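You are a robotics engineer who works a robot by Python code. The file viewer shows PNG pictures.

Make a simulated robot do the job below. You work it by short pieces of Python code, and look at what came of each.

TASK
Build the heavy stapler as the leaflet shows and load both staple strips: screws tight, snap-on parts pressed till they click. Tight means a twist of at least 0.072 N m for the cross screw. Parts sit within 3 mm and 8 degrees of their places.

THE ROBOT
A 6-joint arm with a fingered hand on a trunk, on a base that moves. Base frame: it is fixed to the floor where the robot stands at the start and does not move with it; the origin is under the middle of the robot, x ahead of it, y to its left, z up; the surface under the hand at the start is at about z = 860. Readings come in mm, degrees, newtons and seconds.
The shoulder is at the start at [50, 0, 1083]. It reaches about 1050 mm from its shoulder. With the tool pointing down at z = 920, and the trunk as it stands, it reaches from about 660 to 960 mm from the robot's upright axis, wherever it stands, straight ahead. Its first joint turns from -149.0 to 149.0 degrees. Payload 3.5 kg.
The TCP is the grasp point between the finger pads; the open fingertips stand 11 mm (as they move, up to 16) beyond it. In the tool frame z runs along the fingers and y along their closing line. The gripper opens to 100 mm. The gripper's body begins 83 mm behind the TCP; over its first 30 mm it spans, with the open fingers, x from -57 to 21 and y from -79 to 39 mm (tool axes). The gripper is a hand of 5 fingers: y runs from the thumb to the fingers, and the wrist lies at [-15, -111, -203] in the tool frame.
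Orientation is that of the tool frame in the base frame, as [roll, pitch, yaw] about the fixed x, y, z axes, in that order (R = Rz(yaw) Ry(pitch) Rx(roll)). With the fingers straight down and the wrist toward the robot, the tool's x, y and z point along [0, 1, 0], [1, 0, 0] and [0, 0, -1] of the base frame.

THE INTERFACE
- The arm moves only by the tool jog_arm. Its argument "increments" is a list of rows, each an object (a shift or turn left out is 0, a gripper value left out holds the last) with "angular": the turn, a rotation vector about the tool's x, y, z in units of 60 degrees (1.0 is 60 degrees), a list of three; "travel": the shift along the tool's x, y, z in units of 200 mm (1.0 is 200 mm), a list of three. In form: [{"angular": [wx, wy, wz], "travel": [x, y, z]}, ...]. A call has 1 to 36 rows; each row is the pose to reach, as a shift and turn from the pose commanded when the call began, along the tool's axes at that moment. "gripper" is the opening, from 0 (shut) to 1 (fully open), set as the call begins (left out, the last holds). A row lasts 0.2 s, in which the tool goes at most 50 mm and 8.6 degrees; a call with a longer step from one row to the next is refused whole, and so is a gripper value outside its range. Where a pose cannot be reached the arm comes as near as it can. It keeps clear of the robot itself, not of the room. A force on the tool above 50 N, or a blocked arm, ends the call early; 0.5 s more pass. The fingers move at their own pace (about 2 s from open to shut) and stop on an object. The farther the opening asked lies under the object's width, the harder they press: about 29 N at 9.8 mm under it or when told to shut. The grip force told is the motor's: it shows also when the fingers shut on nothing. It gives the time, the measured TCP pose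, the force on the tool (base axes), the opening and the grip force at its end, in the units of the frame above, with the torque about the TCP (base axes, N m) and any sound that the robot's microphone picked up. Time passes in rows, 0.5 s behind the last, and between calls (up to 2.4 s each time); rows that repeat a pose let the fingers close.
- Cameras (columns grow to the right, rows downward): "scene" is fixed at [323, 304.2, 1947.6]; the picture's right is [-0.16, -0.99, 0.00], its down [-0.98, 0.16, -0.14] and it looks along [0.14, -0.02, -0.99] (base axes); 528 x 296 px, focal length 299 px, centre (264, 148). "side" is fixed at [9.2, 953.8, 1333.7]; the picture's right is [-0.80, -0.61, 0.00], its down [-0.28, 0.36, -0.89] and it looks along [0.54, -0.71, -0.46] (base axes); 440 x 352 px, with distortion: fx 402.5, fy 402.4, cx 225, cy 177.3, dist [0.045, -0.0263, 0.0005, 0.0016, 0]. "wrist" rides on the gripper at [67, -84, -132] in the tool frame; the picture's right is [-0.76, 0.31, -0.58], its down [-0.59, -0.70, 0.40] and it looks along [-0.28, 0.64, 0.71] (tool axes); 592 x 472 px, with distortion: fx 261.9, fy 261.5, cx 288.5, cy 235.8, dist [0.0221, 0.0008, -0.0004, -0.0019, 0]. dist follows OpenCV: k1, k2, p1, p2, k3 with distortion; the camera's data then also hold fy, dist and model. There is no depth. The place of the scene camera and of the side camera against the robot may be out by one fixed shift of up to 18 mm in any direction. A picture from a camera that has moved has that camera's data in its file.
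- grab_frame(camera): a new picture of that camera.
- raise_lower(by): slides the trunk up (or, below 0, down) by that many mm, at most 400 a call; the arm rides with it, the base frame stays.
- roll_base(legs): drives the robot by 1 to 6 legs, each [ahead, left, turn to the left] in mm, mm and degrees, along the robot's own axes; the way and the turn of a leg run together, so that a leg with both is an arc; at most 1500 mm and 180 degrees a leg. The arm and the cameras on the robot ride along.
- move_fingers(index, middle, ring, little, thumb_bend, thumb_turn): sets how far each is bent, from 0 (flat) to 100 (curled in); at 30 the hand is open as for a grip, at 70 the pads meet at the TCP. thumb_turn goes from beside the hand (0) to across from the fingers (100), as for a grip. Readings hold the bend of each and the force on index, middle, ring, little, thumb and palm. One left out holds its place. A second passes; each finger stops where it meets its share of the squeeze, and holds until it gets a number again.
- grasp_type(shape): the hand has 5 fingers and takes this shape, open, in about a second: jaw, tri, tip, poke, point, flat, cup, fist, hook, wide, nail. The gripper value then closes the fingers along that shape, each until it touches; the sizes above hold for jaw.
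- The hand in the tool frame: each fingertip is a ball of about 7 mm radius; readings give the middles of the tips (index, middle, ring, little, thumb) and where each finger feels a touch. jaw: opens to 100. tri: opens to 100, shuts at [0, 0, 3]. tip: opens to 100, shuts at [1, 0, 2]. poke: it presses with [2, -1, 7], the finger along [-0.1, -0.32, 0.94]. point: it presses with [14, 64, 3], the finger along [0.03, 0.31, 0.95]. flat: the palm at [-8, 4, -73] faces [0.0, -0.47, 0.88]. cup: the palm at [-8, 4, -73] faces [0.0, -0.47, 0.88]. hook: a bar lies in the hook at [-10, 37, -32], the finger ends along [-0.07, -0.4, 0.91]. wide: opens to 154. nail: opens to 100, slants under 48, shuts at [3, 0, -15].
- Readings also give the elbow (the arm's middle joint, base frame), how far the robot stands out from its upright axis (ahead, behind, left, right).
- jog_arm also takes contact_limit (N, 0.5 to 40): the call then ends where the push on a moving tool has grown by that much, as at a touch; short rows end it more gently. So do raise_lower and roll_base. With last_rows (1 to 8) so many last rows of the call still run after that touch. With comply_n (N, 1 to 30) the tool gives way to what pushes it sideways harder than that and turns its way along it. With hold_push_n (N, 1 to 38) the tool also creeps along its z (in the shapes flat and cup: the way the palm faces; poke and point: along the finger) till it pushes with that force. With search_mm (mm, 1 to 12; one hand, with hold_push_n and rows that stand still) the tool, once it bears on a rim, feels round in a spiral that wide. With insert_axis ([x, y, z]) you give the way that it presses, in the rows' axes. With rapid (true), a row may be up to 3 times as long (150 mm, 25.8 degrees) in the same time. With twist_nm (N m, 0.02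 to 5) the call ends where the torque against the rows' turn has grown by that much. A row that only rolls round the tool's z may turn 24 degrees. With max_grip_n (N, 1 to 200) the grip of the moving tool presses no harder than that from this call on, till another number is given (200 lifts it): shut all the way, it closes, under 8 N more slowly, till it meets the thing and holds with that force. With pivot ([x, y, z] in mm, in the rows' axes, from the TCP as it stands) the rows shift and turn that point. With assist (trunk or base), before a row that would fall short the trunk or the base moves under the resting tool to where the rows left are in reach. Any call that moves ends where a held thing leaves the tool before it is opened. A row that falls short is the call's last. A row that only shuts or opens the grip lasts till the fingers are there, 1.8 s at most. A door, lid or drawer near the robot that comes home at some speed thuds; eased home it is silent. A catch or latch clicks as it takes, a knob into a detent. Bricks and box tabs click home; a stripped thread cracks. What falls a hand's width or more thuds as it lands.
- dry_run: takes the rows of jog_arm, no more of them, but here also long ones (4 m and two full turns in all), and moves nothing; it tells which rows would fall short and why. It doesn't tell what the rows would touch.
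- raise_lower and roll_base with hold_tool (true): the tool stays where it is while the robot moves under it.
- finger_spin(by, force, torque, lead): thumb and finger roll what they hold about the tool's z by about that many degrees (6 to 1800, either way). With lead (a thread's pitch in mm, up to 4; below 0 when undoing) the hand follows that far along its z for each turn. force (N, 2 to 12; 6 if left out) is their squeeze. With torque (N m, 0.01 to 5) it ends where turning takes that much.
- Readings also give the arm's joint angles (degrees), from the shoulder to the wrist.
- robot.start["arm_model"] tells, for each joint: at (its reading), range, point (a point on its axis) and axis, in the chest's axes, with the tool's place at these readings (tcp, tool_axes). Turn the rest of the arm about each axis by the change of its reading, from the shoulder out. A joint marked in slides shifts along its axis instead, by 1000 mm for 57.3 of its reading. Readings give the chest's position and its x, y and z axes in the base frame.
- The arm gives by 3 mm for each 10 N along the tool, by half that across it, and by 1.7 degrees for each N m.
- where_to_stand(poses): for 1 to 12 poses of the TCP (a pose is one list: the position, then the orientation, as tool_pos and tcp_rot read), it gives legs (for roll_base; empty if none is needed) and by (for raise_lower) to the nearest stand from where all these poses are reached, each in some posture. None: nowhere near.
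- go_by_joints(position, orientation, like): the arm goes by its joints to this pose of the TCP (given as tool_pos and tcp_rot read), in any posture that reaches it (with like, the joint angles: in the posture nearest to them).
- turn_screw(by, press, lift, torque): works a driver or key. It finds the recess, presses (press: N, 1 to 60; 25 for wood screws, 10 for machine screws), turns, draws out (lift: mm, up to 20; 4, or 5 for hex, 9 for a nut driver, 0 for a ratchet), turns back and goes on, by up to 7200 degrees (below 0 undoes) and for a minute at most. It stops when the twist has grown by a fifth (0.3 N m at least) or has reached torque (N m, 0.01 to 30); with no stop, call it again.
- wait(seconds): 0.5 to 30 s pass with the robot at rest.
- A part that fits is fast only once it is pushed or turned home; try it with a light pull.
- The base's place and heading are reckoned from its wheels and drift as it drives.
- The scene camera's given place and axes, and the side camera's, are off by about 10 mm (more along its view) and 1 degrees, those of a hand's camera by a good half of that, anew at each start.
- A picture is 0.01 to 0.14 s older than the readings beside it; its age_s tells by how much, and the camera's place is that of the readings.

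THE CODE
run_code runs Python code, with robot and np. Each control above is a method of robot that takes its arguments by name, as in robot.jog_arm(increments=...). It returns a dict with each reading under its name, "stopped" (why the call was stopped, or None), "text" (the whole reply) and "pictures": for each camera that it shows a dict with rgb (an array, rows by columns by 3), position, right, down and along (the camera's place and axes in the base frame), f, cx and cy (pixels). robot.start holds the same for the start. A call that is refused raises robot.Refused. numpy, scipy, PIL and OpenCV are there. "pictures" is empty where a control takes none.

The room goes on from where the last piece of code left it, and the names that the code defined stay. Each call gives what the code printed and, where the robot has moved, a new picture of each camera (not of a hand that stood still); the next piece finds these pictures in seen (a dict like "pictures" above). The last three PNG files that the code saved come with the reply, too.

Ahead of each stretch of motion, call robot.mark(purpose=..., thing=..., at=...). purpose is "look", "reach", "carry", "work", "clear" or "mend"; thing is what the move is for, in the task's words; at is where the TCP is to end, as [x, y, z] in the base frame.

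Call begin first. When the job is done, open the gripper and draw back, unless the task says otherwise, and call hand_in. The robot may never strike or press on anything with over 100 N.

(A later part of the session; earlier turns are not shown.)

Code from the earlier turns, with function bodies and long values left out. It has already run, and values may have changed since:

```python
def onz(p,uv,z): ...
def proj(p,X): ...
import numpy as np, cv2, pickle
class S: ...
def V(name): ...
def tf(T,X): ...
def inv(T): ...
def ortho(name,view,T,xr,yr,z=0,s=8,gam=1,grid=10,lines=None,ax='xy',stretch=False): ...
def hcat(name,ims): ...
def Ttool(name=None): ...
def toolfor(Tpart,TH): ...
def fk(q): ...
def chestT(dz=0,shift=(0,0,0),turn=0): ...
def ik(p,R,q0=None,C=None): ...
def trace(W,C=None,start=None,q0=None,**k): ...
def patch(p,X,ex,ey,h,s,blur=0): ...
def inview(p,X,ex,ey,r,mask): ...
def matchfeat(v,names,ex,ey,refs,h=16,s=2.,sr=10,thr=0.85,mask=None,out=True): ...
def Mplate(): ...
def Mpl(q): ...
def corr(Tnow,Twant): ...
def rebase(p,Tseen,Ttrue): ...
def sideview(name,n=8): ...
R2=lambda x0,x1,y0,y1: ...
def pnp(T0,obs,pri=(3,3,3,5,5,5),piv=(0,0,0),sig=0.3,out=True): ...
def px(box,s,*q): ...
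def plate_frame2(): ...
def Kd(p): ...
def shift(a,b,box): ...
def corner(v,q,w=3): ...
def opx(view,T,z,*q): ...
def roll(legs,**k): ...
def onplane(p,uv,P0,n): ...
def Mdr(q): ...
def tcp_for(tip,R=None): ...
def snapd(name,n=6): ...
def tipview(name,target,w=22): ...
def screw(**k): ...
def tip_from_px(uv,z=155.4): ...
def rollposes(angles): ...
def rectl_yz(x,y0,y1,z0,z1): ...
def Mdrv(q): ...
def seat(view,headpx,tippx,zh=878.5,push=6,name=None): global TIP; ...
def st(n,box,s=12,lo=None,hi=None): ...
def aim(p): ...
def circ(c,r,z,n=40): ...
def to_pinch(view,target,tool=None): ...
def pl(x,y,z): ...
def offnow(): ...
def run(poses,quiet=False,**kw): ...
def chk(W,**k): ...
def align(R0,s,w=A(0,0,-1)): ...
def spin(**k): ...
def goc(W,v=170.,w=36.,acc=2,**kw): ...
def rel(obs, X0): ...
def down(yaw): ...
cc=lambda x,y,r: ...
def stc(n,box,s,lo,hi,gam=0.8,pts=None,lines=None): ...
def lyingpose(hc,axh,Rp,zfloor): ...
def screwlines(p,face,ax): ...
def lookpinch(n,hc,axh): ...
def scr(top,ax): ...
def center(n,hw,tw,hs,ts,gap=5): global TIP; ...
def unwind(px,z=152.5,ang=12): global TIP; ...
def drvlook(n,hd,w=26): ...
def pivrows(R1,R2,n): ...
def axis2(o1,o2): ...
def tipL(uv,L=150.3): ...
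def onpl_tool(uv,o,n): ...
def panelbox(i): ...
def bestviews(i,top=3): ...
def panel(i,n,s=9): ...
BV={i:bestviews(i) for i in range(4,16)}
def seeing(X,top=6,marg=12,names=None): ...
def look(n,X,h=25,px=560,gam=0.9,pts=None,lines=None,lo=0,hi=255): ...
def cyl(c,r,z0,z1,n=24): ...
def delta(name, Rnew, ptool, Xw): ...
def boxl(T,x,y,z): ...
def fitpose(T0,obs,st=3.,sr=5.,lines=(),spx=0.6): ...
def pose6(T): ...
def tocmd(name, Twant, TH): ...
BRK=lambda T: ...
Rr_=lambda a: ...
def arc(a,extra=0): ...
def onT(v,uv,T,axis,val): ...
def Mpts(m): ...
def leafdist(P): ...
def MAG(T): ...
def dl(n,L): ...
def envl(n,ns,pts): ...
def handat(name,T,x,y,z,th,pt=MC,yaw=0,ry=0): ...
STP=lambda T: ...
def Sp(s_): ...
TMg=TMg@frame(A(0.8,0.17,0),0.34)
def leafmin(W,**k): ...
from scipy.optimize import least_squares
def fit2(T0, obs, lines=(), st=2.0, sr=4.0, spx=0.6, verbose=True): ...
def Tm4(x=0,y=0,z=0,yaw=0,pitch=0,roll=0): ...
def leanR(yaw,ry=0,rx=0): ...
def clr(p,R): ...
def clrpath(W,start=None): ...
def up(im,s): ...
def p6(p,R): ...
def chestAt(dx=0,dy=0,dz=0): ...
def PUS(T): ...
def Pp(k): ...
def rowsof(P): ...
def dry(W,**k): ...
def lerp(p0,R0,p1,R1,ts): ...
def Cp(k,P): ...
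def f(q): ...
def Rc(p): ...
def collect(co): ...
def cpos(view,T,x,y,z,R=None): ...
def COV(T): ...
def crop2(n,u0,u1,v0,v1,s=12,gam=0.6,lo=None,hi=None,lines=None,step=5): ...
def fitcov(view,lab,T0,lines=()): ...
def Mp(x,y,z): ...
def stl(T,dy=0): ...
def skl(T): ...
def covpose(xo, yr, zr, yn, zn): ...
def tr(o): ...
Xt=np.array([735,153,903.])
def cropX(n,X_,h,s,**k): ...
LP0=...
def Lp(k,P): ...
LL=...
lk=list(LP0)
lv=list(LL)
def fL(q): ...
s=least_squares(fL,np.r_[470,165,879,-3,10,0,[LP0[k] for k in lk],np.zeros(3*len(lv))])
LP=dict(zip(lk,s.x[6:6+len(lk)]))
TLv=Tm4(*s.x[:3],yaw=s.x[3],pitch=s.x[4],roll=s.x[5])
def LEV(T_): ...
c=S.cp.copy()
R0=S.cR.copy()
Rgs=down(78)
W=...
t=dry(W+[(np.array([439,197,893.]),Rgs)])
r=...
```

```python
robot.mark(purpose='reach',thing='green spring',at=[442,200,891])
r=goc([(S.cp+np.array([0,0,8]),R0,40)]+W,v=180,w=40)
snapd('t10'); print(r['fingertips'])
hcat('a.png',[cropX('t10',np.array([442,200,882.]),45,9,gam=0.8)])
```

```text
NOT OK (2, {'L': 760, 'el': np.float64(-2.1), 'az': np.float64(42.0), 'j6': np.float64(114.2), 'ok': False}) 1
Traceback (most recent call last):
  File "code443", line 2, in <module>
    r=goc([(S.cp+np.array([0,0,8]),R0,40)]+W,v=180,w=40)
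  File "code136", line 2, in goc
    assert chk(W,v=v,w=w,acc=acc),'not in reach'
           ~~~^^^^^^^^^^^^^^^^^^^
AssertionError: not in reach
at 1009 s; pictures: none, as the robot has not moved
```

```python
W2=[(S.cp+np.array([0,0,16]),R0,60),(c+np.array([0,-6,50]),leanR(180,-9))]+W[1:]
t=dry(W2); print(t)
if t.startswith('every'):
    r=goc(W2,v=180,w=40)
    snapd('t10'); print(r['fingertips'])
    hcat('a.png',[cropX('t10',np.array([442,200,882.]),45,9,gam=0.8)])
```

```text
every row is in reach
fingertips at the last pose, as now bent (base frame): [[437.0, 221.0, 918.0], [454.0, 218.0, 918.0], [460.0, 177.0, 976.0], [469.0, 179.0, 985.0], [438.0, 181.0, 919.0]]
t 1013.1 pos [440.9, 200.9, 922.8] rot [179.9, 0.1, 168.0] F [0.5, -0.2, -1.3] T [0.03, -0.01, 0.02] w 26.9 gf 0.1 stop None
    joints allow a turn about the tool's z of: [0.0, -80.0] | stops so far: 1, the hardest at 53 N
    meas-cmd [ 1.9  3.9 -2.2] [ 0.08 -0.12  0.  ] q [-7.9, 83.3, 0.0, 0.8, 36.4, -72.6, -77.8] chest z 1183.4
[[8.9, 20.5, 3.9], [-9.8, 21.0, 3.3], [-24.2, -16.7, -40.8], [-34.5, -15.9, -48.0], [0.1, -21.9, 3.1]]
at 1013 s; pictures: scene, wrist, side, a.png
```

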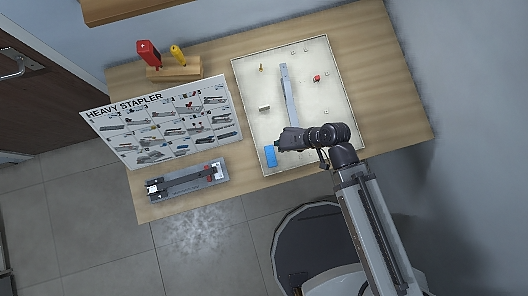

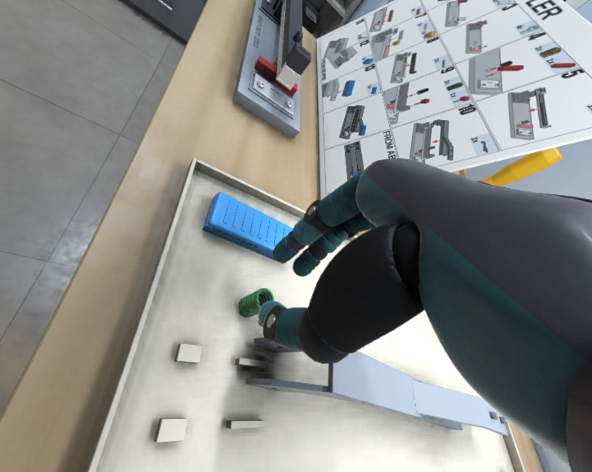

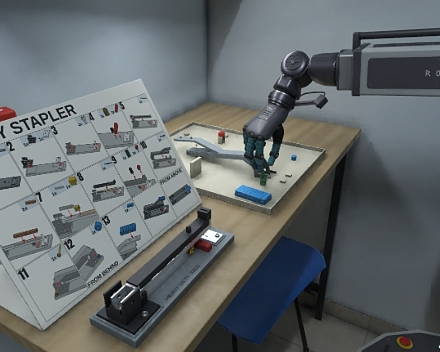

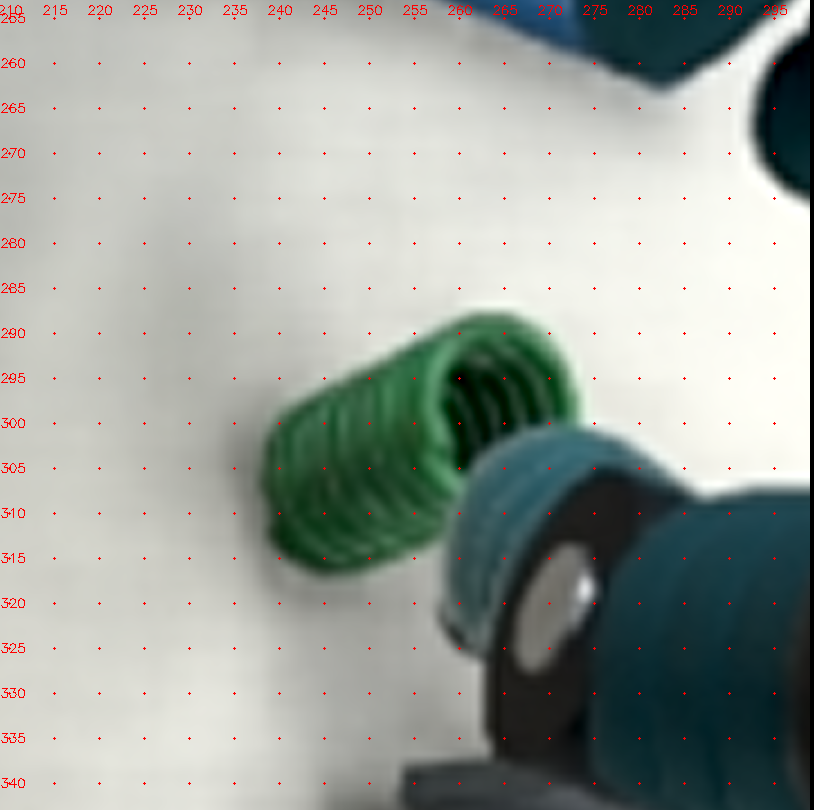

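```python
def ring(T_,r_,z_,n=24): return tf(T_,np.array([(r_*np.cos(a_),r_*np.sin(a_),z_) for a_ in np.linspace(0,2*np.pi,n+1)]))
def GS(T_): return [ring(T_,7.5,1),ring(T_,7.5,29),ring(T_,5.4,29)]
b_=onz(V('t10'),(246.3,306.8),866.6); t_=onz(V('t10'),(264.7,298),894.3); print(b_,t_)
TG=Tm4(*((b_+t_)/2)[:2],865.4)
hcat('a.png',[cropX('t10',np.array([442,200,882.]),30,12,gam=0.8,lines=GS(TG)),crop2('t10',235,345,325,405,s=8,lines=LEV(TLv))])
```

```text
[443.95 197.83 866.6 ] [443.74 198.18 894.3 ]
at 1013 s; pictures: a.png
```

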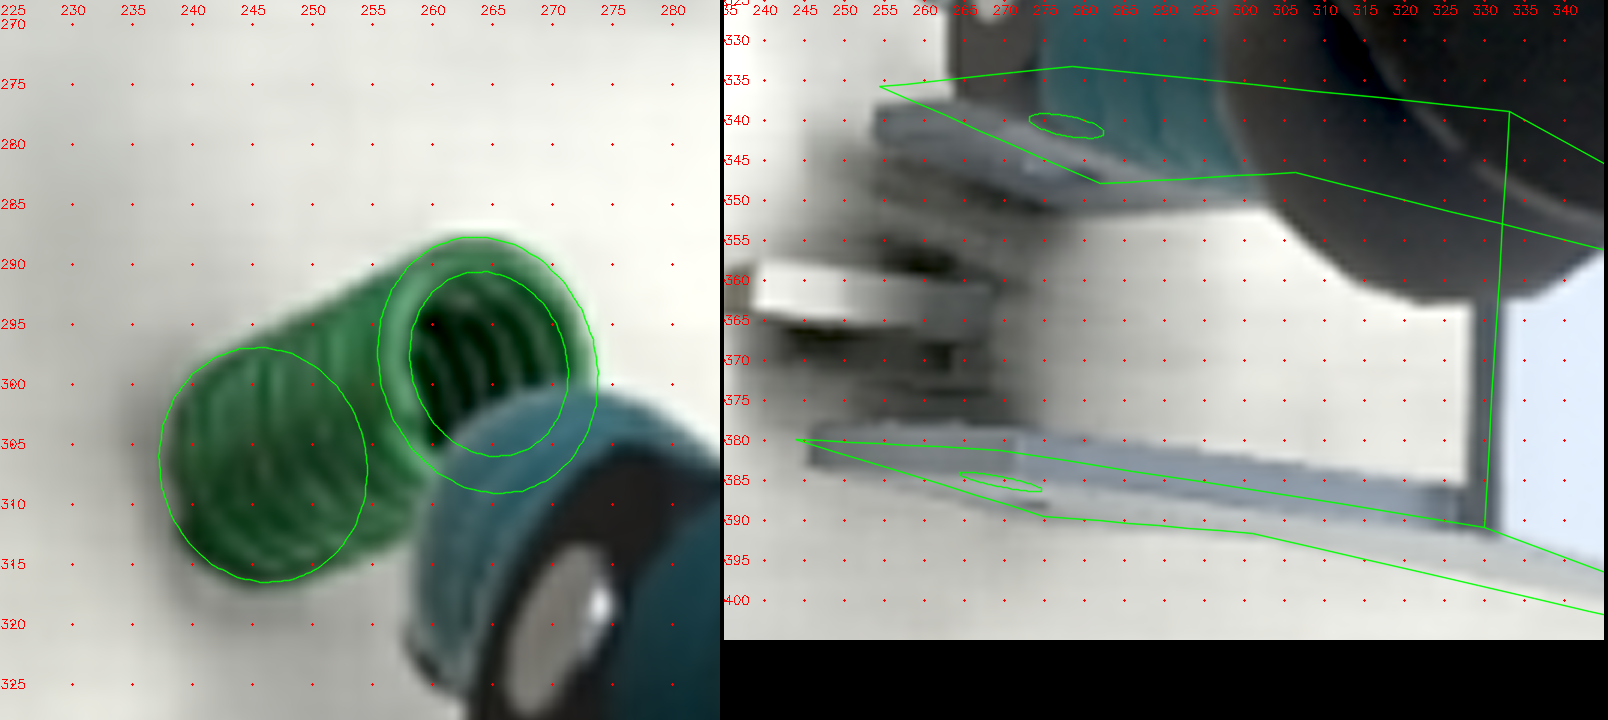

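```python
p=delta('t10',Rgs,np.array([0,1.0,3.4]),tf(TG,(0,0,22))); print(p-S.cp)
p0=S.cp.copy()
r=run([(p0+(p-p0)*np.array([min(1,3*t),min(1,3*t),t]),Rgs) for t in np.linspace(1/7,1,7)],gripper=0.21,contact_limit=4)
snapd('t11'); print(r['fingertips'])
if r['stopped'] is None:
    r=run([(S.cp.copy(),Rgs)]*3,gripper=0.0,max_grip_n=6); print(r['fingertips'],r['finger forces'])
    snapd('t12')
hcat('a.png',[cropX('t11',tf(TG,(0,0,20)),30,12,gam=0.8,lines=GS(TG)),cropX('t12',tf(TG,(0,0,20)),30,12,gam=0.8,lines=GS(TG))])
```

```text
[  1.94  -3.65 -32.03]
t 1014.8 pos [442.9, 198.1, 890.4] rot [179.8, 0.0, 167.9] F [0.4, 0.9, 0.5] T [-0.01, 0.02, 0.01] w 20.8 gf 0.1 stop None
    joints allow a turn about the tool's z of: [10.0, -90.0] | stops so far: 1, the hardest at 53 N
    meas-cmd [ 1.96  4.75 -2.57] [ 0.2  -0.04 -0.1 ] q [-7.5, 79.6, 0.0, 1.2, 37.2, -69.8, -80.4] chest z 1183.4
[[9.0, 17.1, 4.3], [-8.5, 16.0, 3.6], [-24.2, -16.7, -40.8], [-32.8, -15.5, -48.1], [0.1, -18.1, 3.2]]
t 1016.3 pos [442.8, 198.1, 890.6] rot [179.9, 0.1, 168.0] F [-2.0, -0.1, 0.4] T [-0.01, 0.0, -0.01] w 8.4 gf 4.8 stop None
    mean force: [0.08, -0.01, 0.17] | touch: [[4.4, 6.6, 3.4], [-3.4, 7.1, 4.8], -, -, [-0.4, -5.5, 3.9]] | joints allow a turn about the tool's z of: [10.0, -90.0] | stops so far: 1, the hardest at 53 N
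    meas-cmd [ 1.86  4.75 -2.37] [ 0.08 -0.12  0.  ] q [-7.6, 79.6, 0.0, 1.2, 37.2, -69.9, -80.4] chest z 1183.4
[[8.4, 11.8, 3.3], [-7.8, 10.2, 3.8], [-22.7, -18.0, -45.7], [-32.3, -18.4, -55.4], [0.5, -13.4, 3.7]] [1.1, 2.7, 0.0, 0.0, 3.2, 0.1]
at 1016 s; pictures: scene, wrist, side, a.png
```

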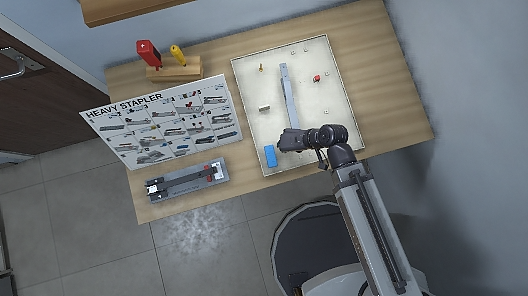

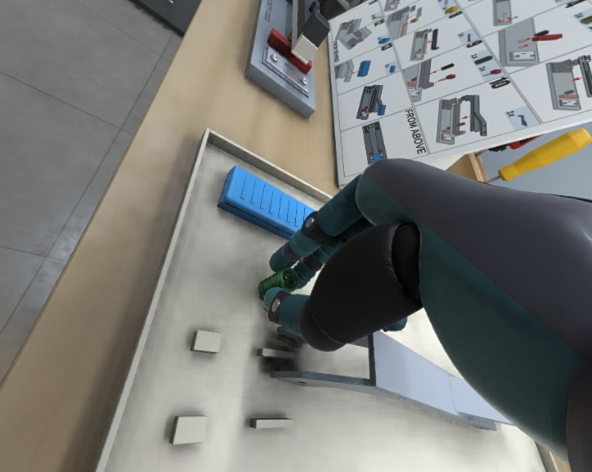

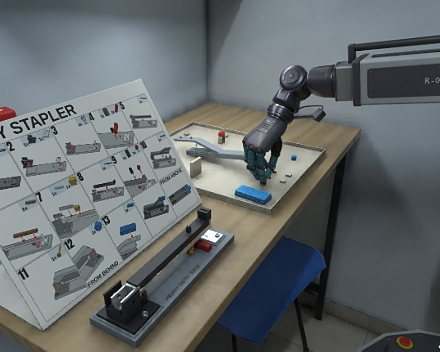

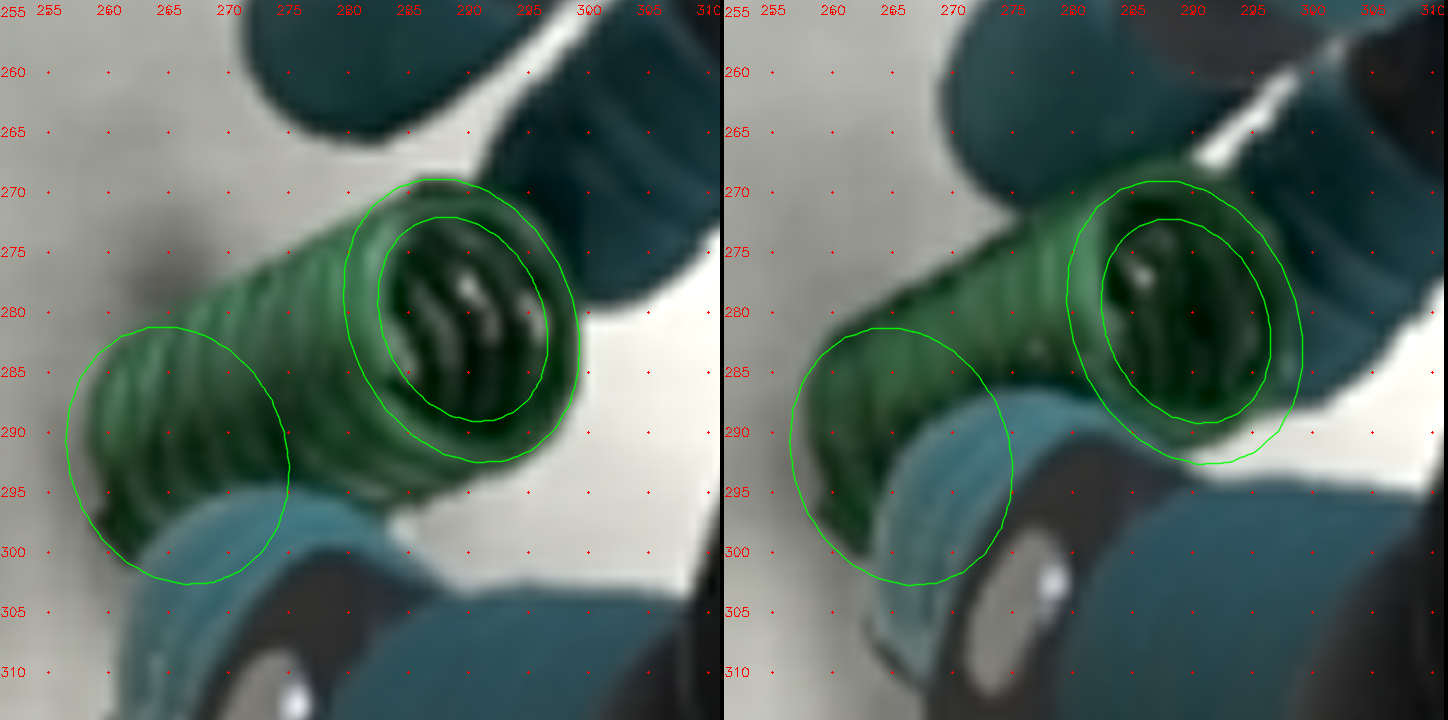

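```python
THG=np.eye(4); THG[:3,:3]=np.diag([-1,1,-1.]); THG[:3,3]=(0.3,1.6,24.4)
p=delta('t12',Rgs,THG[:3,3],tf(TMg,(169,0,41))); print(p)
c=S.cp.copy()
W=[(c+np.array([0,0,45]),Rgs),(np.array([432,260,965.]),Rgs),(np.array([400,430,992.]),Rgs),(p+np.array([0,-8,14]),Rgs),(p,Rgs)]
t=dry(W); print(t,clrpath(W))
if t.startswith('every'):
    robot.mark(purpose='carry',thing='green spring',at=[float(x) for x in tf(TMg,(169,0,47))])
    r=goc(W,v=170,w=40)
    snapd('t13'); print(r['fingertips'])
    T2=Ttool('t13')@THG; print(pose6(inv(TMg)@T2))
    TCs=TMg@Tm4(0.3,0,10.5)
    hcat('a.png',[cropX('t13',tf(T2,(0,0,0)),40,10,gam=0.6,lines=GS(T2)+[ring(TCs@Tm4(169,0,0),4.25,12.2),ring(TCs@Tm4(169,0,0),2.5,23)]),cropX('t13',tf(T2,(0,0,0)),40,10,gam=0.6)])
    ortho('o.png','t13',TCs,(100,245),(-30,30),z=12.2,s=8,gam=0.6)
```

```text
[396.99 511.38 965.43]
every row is in reach
fingertips at the last pose, as now bent (base frame): [[393.0, 529.0, 960.0], [410.0, 523.0, 959.0], [419.0, 493.0, 1009.0], [427.0, 491.0, 1018.0], [396.0, 503.0, 960.0]] {'dmin': np.int64(492), 'dmax': np.int64(583), 'wrist': np.int64(248), 'cam': np.int64(266), 'hand': np.int64(101), 'icam': 13, 'n': 14}
t 1019.6 pos [399.9, 515.8, 964.2] rot [179.9, 0.1, 168.0] F [-0.4, 0.1, -0.3] T [0.0, -0.01, 0.01] w 8.7 gf 6.0 stop None
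    touch: [[5.0, 8.3, 2.9], [-4.9, 6.1, 3.8], -, -, [0.4, -6.0, 3.3]] | joints allow a turn about the tool's z of: [160.0, -100.0] | stops so far: 1, the hardest at 53 N
    meas-cmd [ 2.91  4.42 -1.23] [ 0.08 -0.12  0.  ] q [-40.6, 88.5, 0.0, 6.2, 24.9, -59.9, -44.3] chest z 1183.7
[[7.9, 11.5, 2.9], [-9.4, 9.6, 4.6], [-23.5, -19.3, -54.7], [-32.1, -17.3, -62.1], [-0.7, -12.1, 3.5]]
[169.35   0.62  41.88  -0.08  -0.63  69.92]
at 1020 s; pictures: scene, wrist, side, a.png, o.png
```

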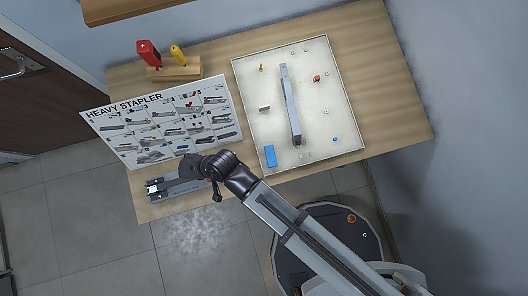

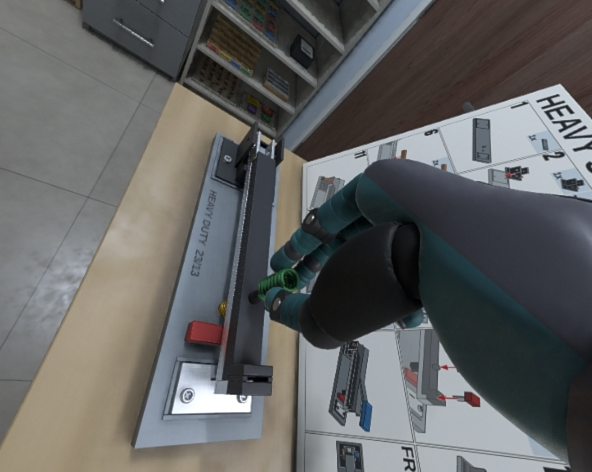

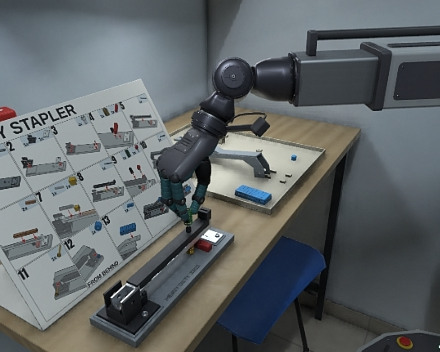

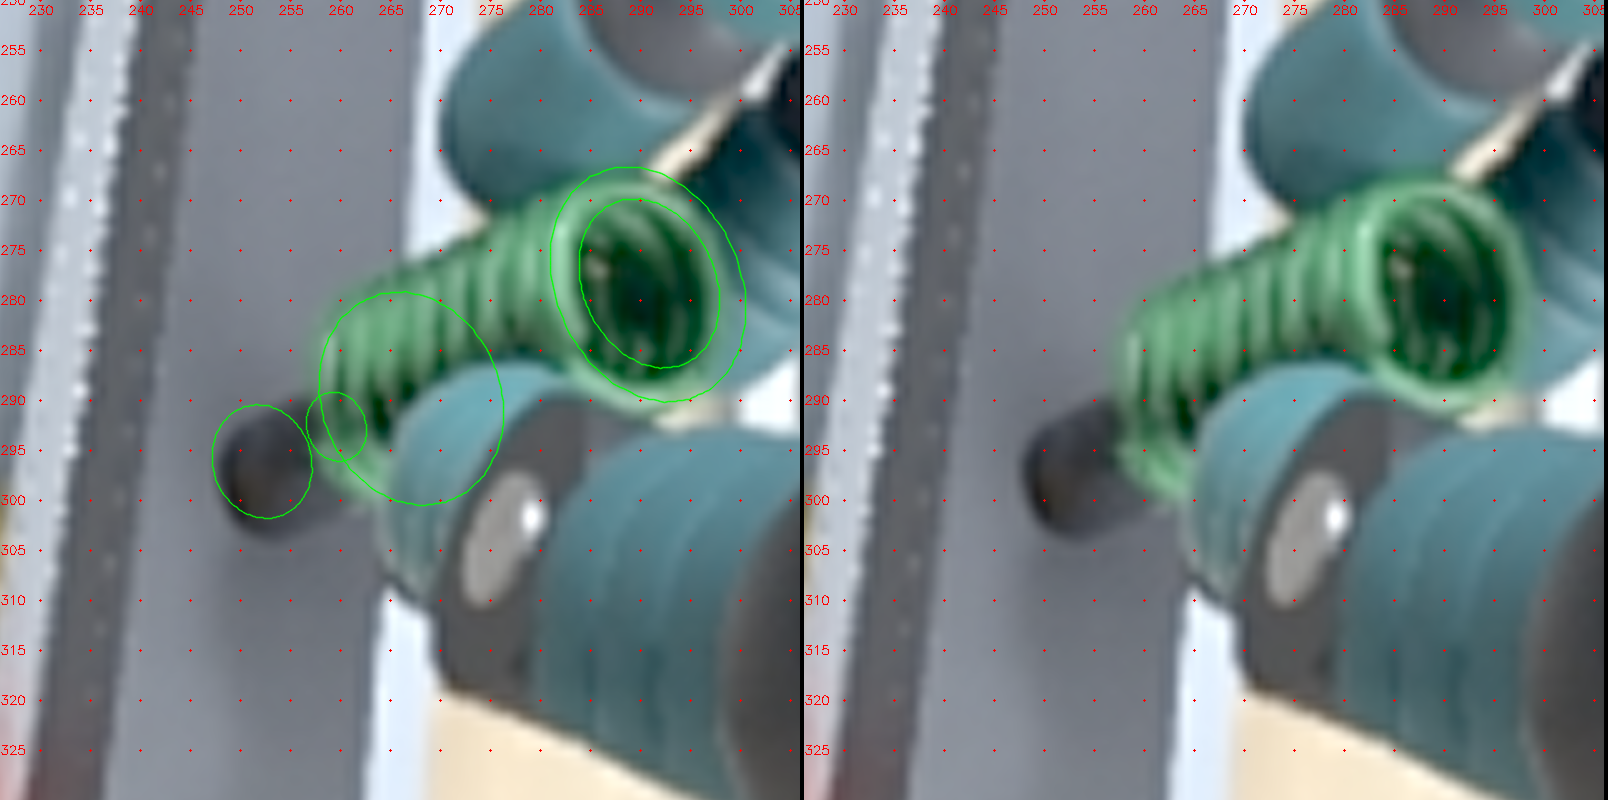

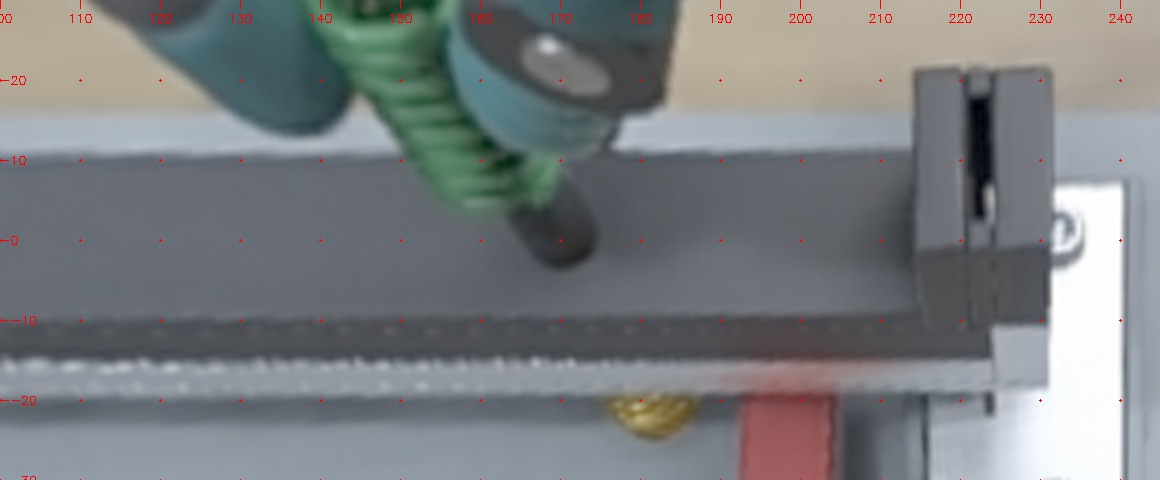

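```python
Tg2=fit2(T2@Tm4(0,0,21),[('t13',(0,0,8),(289.6,279.2)),('t13',(0,0,-20),(265.6,289.5))],st=(0.8,0.8,0.7),sr=(2,2,0.1))@Tm4(0,0,-21)
THG=inv(Ttool('t13'))@Tg2; print(pose6(inv(TCs)@Tg2))
p=delta('t13',Rgs,THG[:3,3],tf(TCs,(170.3,0.75,25.5))); print(p-S.cp)
p0=S.cp.copy()
P=[(p0+(p-p0)*np.array([1,1,0.5]),Rgs),(p,Rgs)]+[(p+np.array([0,0,-1.5*i]),Rgs) for i in range(1,11)]
r=run(P,contact_limit=2.0)
snapd('t14'); print(r['fingertips'])
T2=Ttool('t14')@THG; print(pose6(inv(TCs)@T2))
hcat('a.png',[cropX('t14',tf(T2,(0,0,5)),40,10,gam=0.6,lines=GS(T2)+[ring(TCs@Tm4(170.3,0.75,0),7.5,12.2)]),cropX('t14',tf(T2,(0,0,5)),40,10,gam=0.6)])
```

```text
dq [-0.54 -0.58 -0.48  0.66  1.04  0.  ] sd [0.37 0.44 0.59 1.08 1.05 0.1 ] res [ 0.2 -0.2  0.2  0.1]
[169.06  -0.36  30.89   0.58   0.41  69.92]
[ 1.23 -1.06 -5.4 ]
t 1022.5 pos [400.3, 514.6, 947.2] rot [179.9, 0.1, 168.0] F [-0.2, -0.5, 1.1] T [0.01, 0.0, 0.0] w 8.7 gf 6.7 stop stopped in row 12: the force on the tool changed by as much as was asked; the commanded pose now lies on the row's line, as far along as the tool got
    touch: [[4.2, 9.1, 2.9], [-4.3, 6.2, 4.2], -, -, [0.7, -6.0, 2.6]] | joints allow a turn about the tool's z of: [160.0, -100.0] | stops so far: 1, the hardest at 53 N | stopped in row 12: the force on the tool changed by as much as was asked; the commanded pose now lies on the row's line, as far along as the tool got
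    meas-cmd [ 3.   3.  -2.2] [ 0.08 -0.12  0.  ] q [-40.4, 86.8, 0.0, 6.2, 25.5, -58.4, -45.3] chest z 1183.7
[[7.9, 11.5, 2.9], [-9.4, 9.6, 4.6], [-23.5, -19.3, -54.7], [-32.1, -17.3, -62.1], [-0.7, -12.1, 3.5]]
[170.25   0.4   13.97   0.68   0.45  69.94]
at 1022 s; pictures: scene, wrist, side, a.png
```

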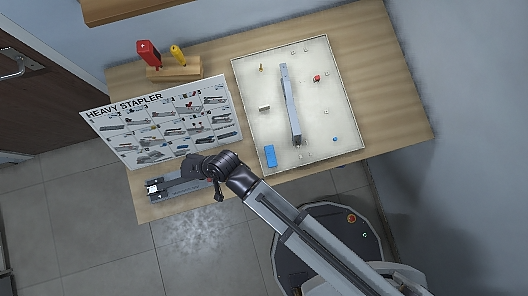

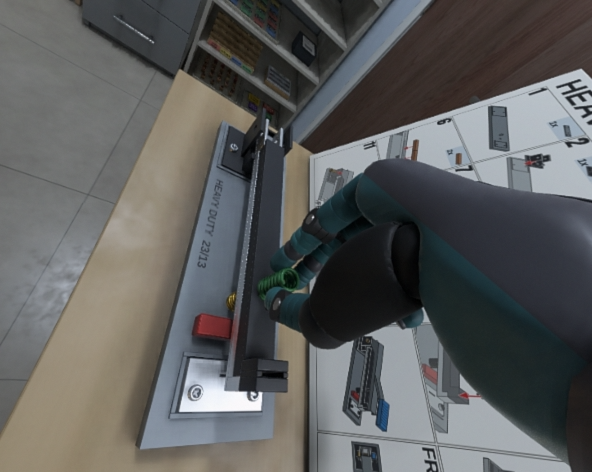

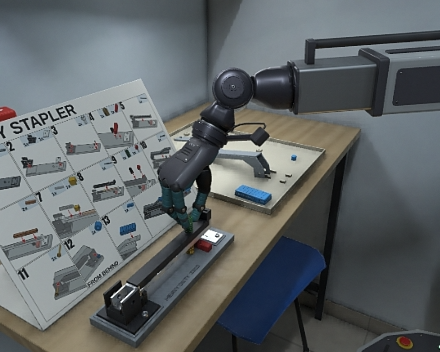

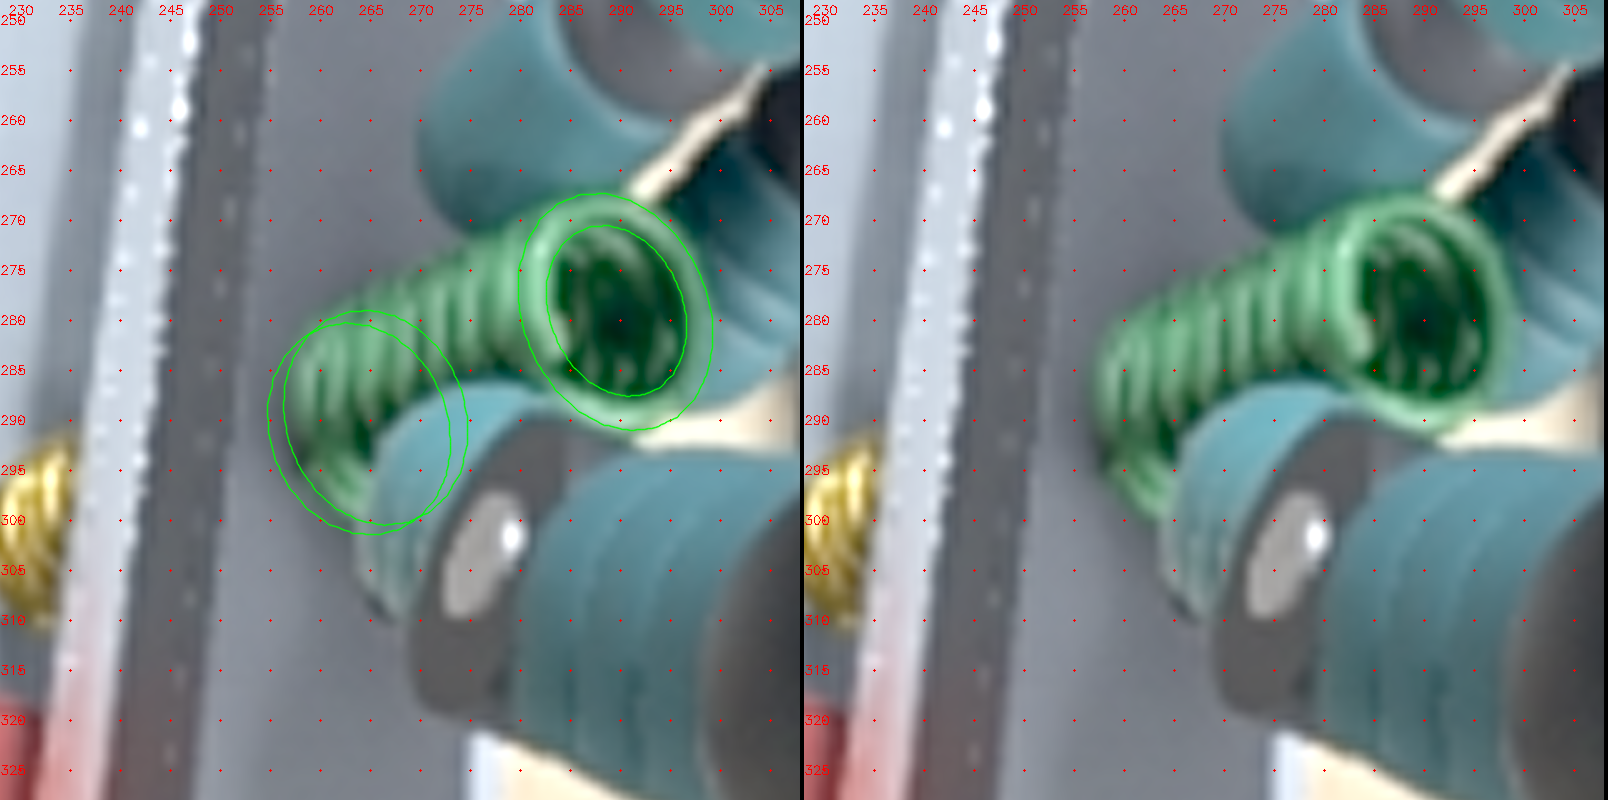

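```python
hcat('a.png',[crop2('s19',165,250,290,370,s=9,gam=0.9),crop2('r10',298,385,385,455,s=9,gam=0.9)])
hcat('b.png',[crop2('a2',372,448,338,392,s=10,gam=0.9),crop2('j2',168,255,222,300,s=9,gam=0.9)])
```

```text
at 1022 s; pictures: a.png, b.png
```

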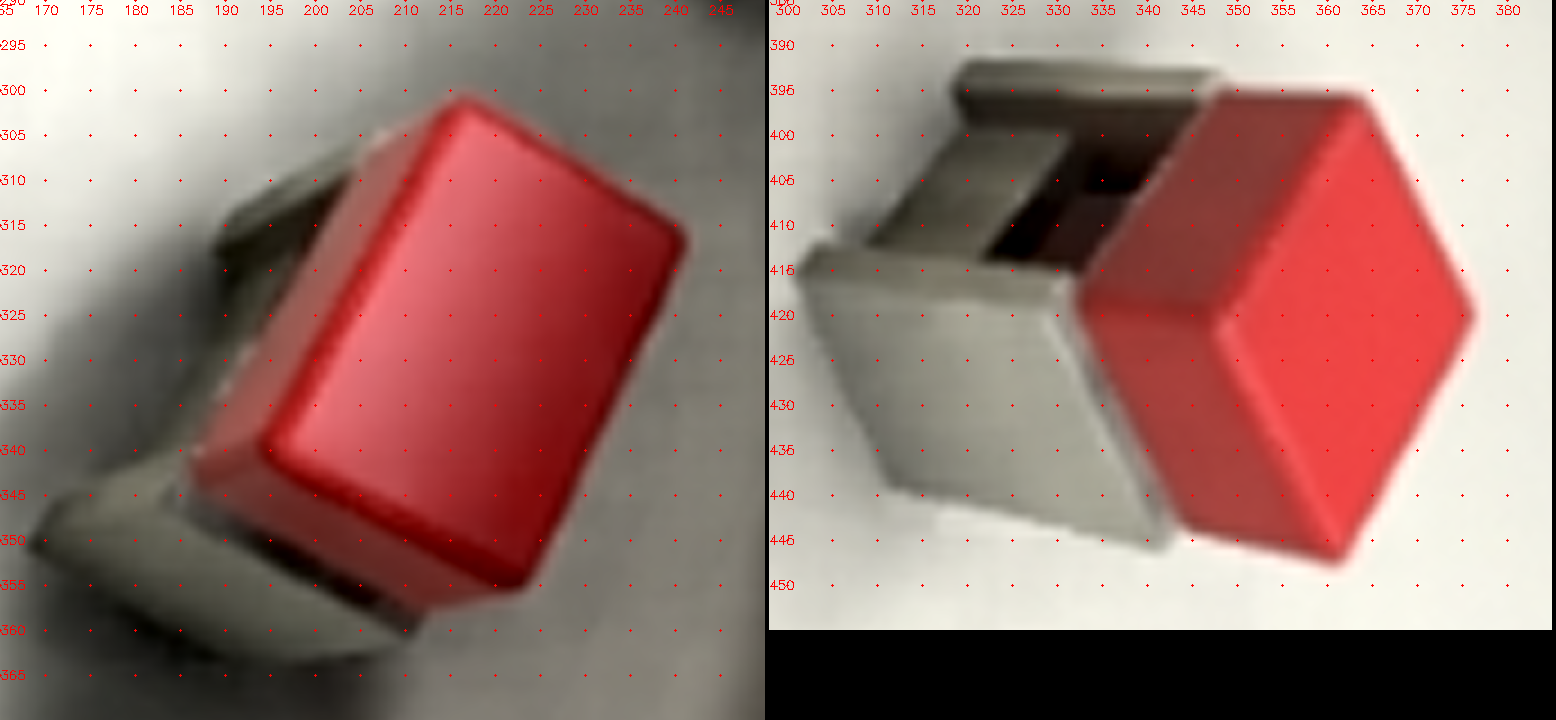

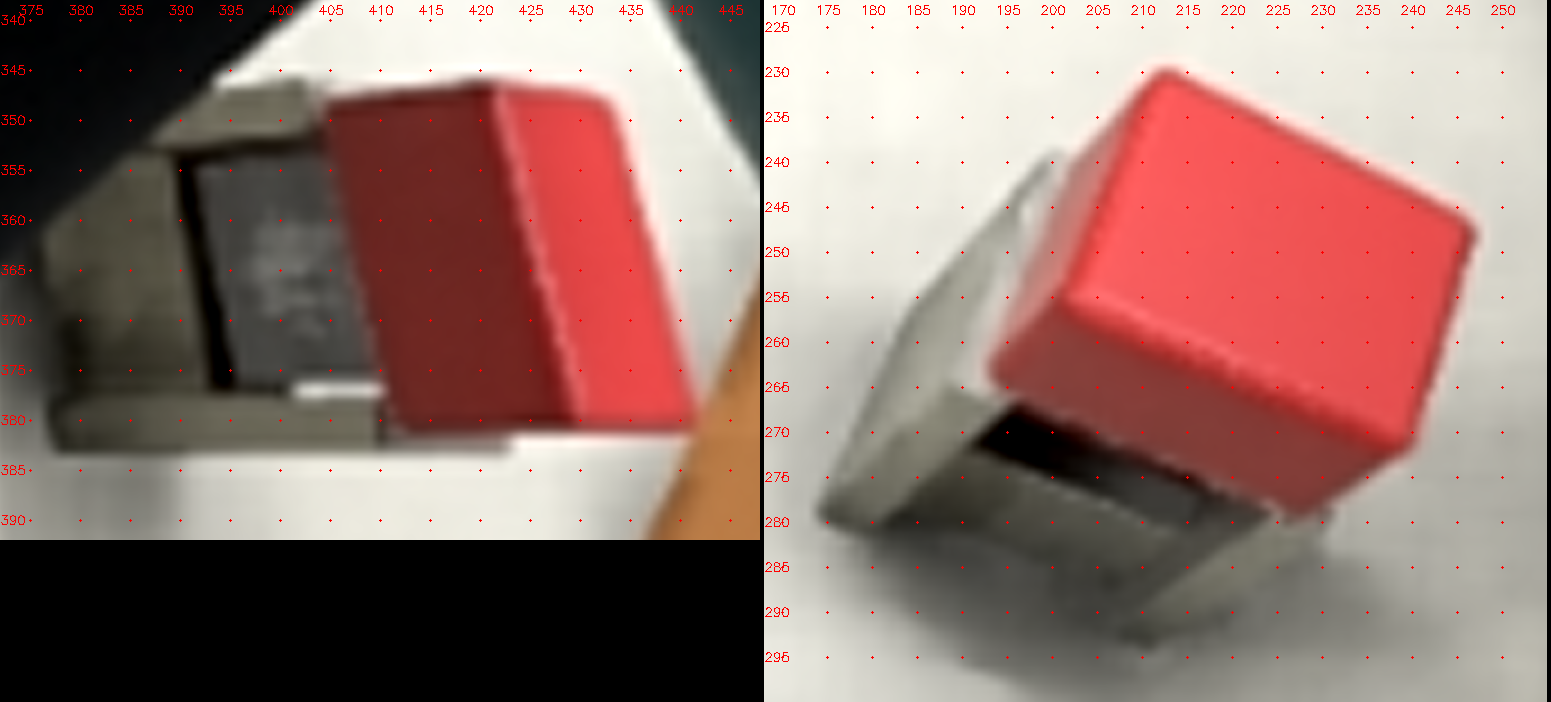

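```python
LB={'s19':{(-1,1,1):(216.3,299.7),(1,1,1):(242.2,316.3),(1,-1,1):(223.3,356.3),(-1,-1,1):(193.7,340),(-1,-1,0):(185.3,342),(1,-1,0):(212,358.7)},
'r10':{(1,1,1):(347,419.5),(1,-1,1):(364,395),(-1,-1,1):(377,420),(-1,1,1):(361.5,448.3),(1,1,0):(331.7,418.5),(1,-1,0):(347.5,395),(-1,1,0):(343.7,443.7)},
'j2':{(-1,1,1):(200.8,256.3),(-1,-1,1):(240,272.5),(1,-1,1):(247.7,247),(1,1,1):(212,228.7),(-1,1,0):(192.5,263.7),(-1,-1,0):(227.5,280)},
'a2':{(-1,1,1):(421.5,346),(-1,-1,1):(429.7,381),(1,-1,1):(442,381.2),(1,1,1):(433,347.5),(-1,1,0):(404,348),(-1,-1,0):(411.5,381.7)}}
bv=list(LB)
def fB(q):
    r_=[]
    for i,n in enumerate(bv):
        T_=Tm4(*(q[:3]+q[9+3*i:12+3*i]),yaw=q[3],pitch=q[4],roll=q[5])
        for k,uv in LB[n].items(): r_+=list((proj(V(n),tf(T_,np.array([k[0]*q[6]/2,k[1]*q[7]/2,k[2]*q[8]])))-np.array(uv))/0.6)
    return np.r_[r_,q[9:]/1.2]
s=least_squares(fB,np.r_[686,47,890,6.7,0,0,13.5,17.5,10,np.zeros(12)]); print(s.x.round(2),np.abs(s.fun).max()*0.6)
TB0=Tm4(*s.x[:3],yaw=s.x[3],pitch=s.x[4],roll=s.x[5]); BD=s.x[6:9]
Ta2=Tm4(*(s.x[:3]+s.x[18:21]),yaw=s.x[3],pitch=s.x[4],roll=s.x[5])
ortho('o.png','a2',Ta2,(-15,15),(-28,14),z=-0.8,s=20,grid=5,ax='yz',gam=0.7)
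hcat('a.png',[panel(9,BV[9][0][1],s=12)[50:330,560:1060]])
```

```text
[686.4   48.65 888.84   6.82   0.55   0.12  13.38  17.35  10.88   0.58   0.47   0.78  -0.01  -0.73  -0.39  -0.4    1.24  -0.31  -0.17  -0.97  -0.09] 1.0360336251418119
at 1022 s; pictures: o.png, a.png
```

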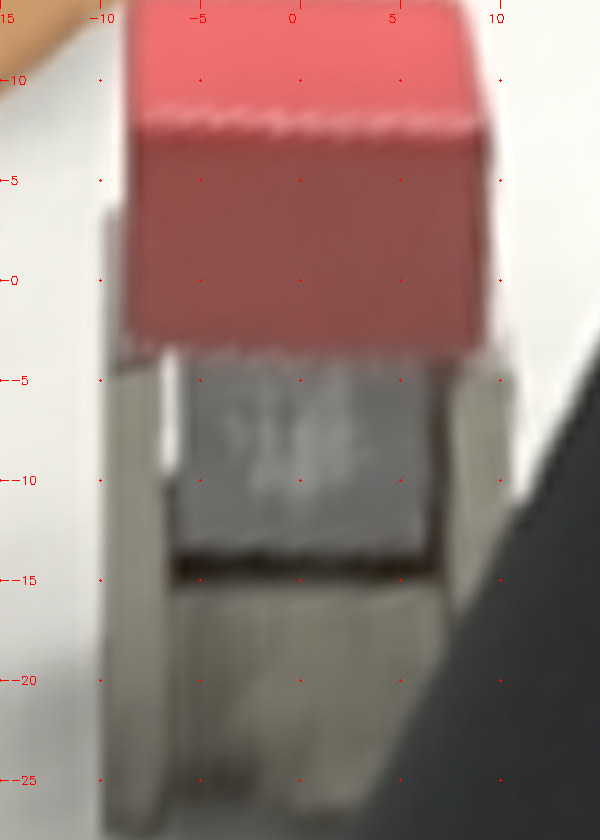

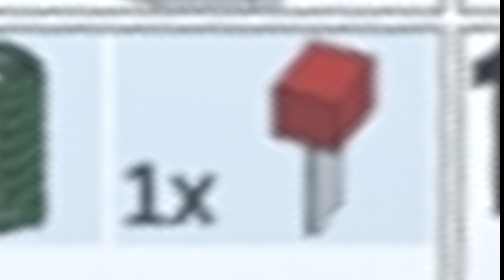

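```python
c=S.cp.copy(); Rbl=down(96.8)
W=[(c+np.array([0,0,32]),Rgs,70),(np.array([425,400,988.]),leanR(82,-2)),(np.array([530,220,978.]),leanR(90,-4)),(np.array([660,65,955.]),leanR(96,-1)),(np.array([682,46,936.]),Rbl)]
t=dry(W+[(np.array([683,46,900.]),Rbl)]); print(t,clrpath(W))
if t.startswith('every'):
    robot.mark(purpose='clear',thing='green spring',at=[400,515,980])
    r=run([(c,Rgs)],gripper=0.24)
    if r['stopped'] is None and r['grip_width']>18:
        robot.mark(purpose='reach',thing='blade',at=[686,49,898])
        r=goc(W,v=190,w=38)
        if r['stopped'] is None:
            r=robot.grasp_type(shape='tip'); S.last=r
            snapd('t15')
            def BL(T_): return boxl(T_,(-BD[0]/2,BD[0]/2),(-BD[1]/2,BD[1]/2),(0,BD[2]))+boxl(T_,(-0.9,0.9),(-6.15,6.15),(-22.5,0))
            hcat('a.png',[cropX('t15',tf(TB0,(0,0,0)),32,11,gam=0.8,lines=BL(TB0)),cropX('t15',tf(TB0,(0,0,0)),32,11,gam=0.8)])
```

```text
every row is in reach
fingertips at the last pose, as now bent (base frame): [[676.0, 59.0, 893.0], [694.0, 59.0, 892.0], [711.0, 32.0, 951.0], [720.0, 35.0, 958.0], [687.0, 36.0, 893.0]] {'dmin': np.int64(545), 'dmax': np.int64(770), 'wrist': np.int64(241), 'cam': np.int64(246), 'hand': np.int64(66), 'icam': 9, 'n': 21}
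t 1024.0 pos [400.4, 514.6, 947.0] rot [179.9, 0.1, 168.0] F [-0.9, 0.0, -0.1] T [-0.02, 0.03, 0.01] w 25.7 gf 0.1 stop None
    mean force: [0.03, 0.11, 0.1] | joints allow a turn about the tool's z of: [160.0, -100.0] | stops so far: 1, the hardest at 53 N
    meas-cmd [ 3.1  3.  -2.4] [ 0.08 -0.12  0.  ] q [-40.4, 86.8, 0.0, 6.2, 25.5, -58.4, -45.3] chest z 1183.7
t 1029.0 pos [685.2, 49.0, 931.2] rot [-179.9, -0.2, -173.4] F [-0.4, 0.2, 0.1] T [0.01, 0.01, 0.02] w 25.1 gf 0.1 stop None
    joints allow a turn about the tool's z of: [230.0, -20.0] | stops so far: 1, the hardest at 53 N
    meas-cmd [ 3.2  3.  -4.8] [-0.12  0.19 -0.2 ] q [6.1, 86.4, 0.0, 16.7, 36.1, -94.7, -102.2] chest z 1183.3
at 1030 s; pictures: scene, wrist, side, a.png
```

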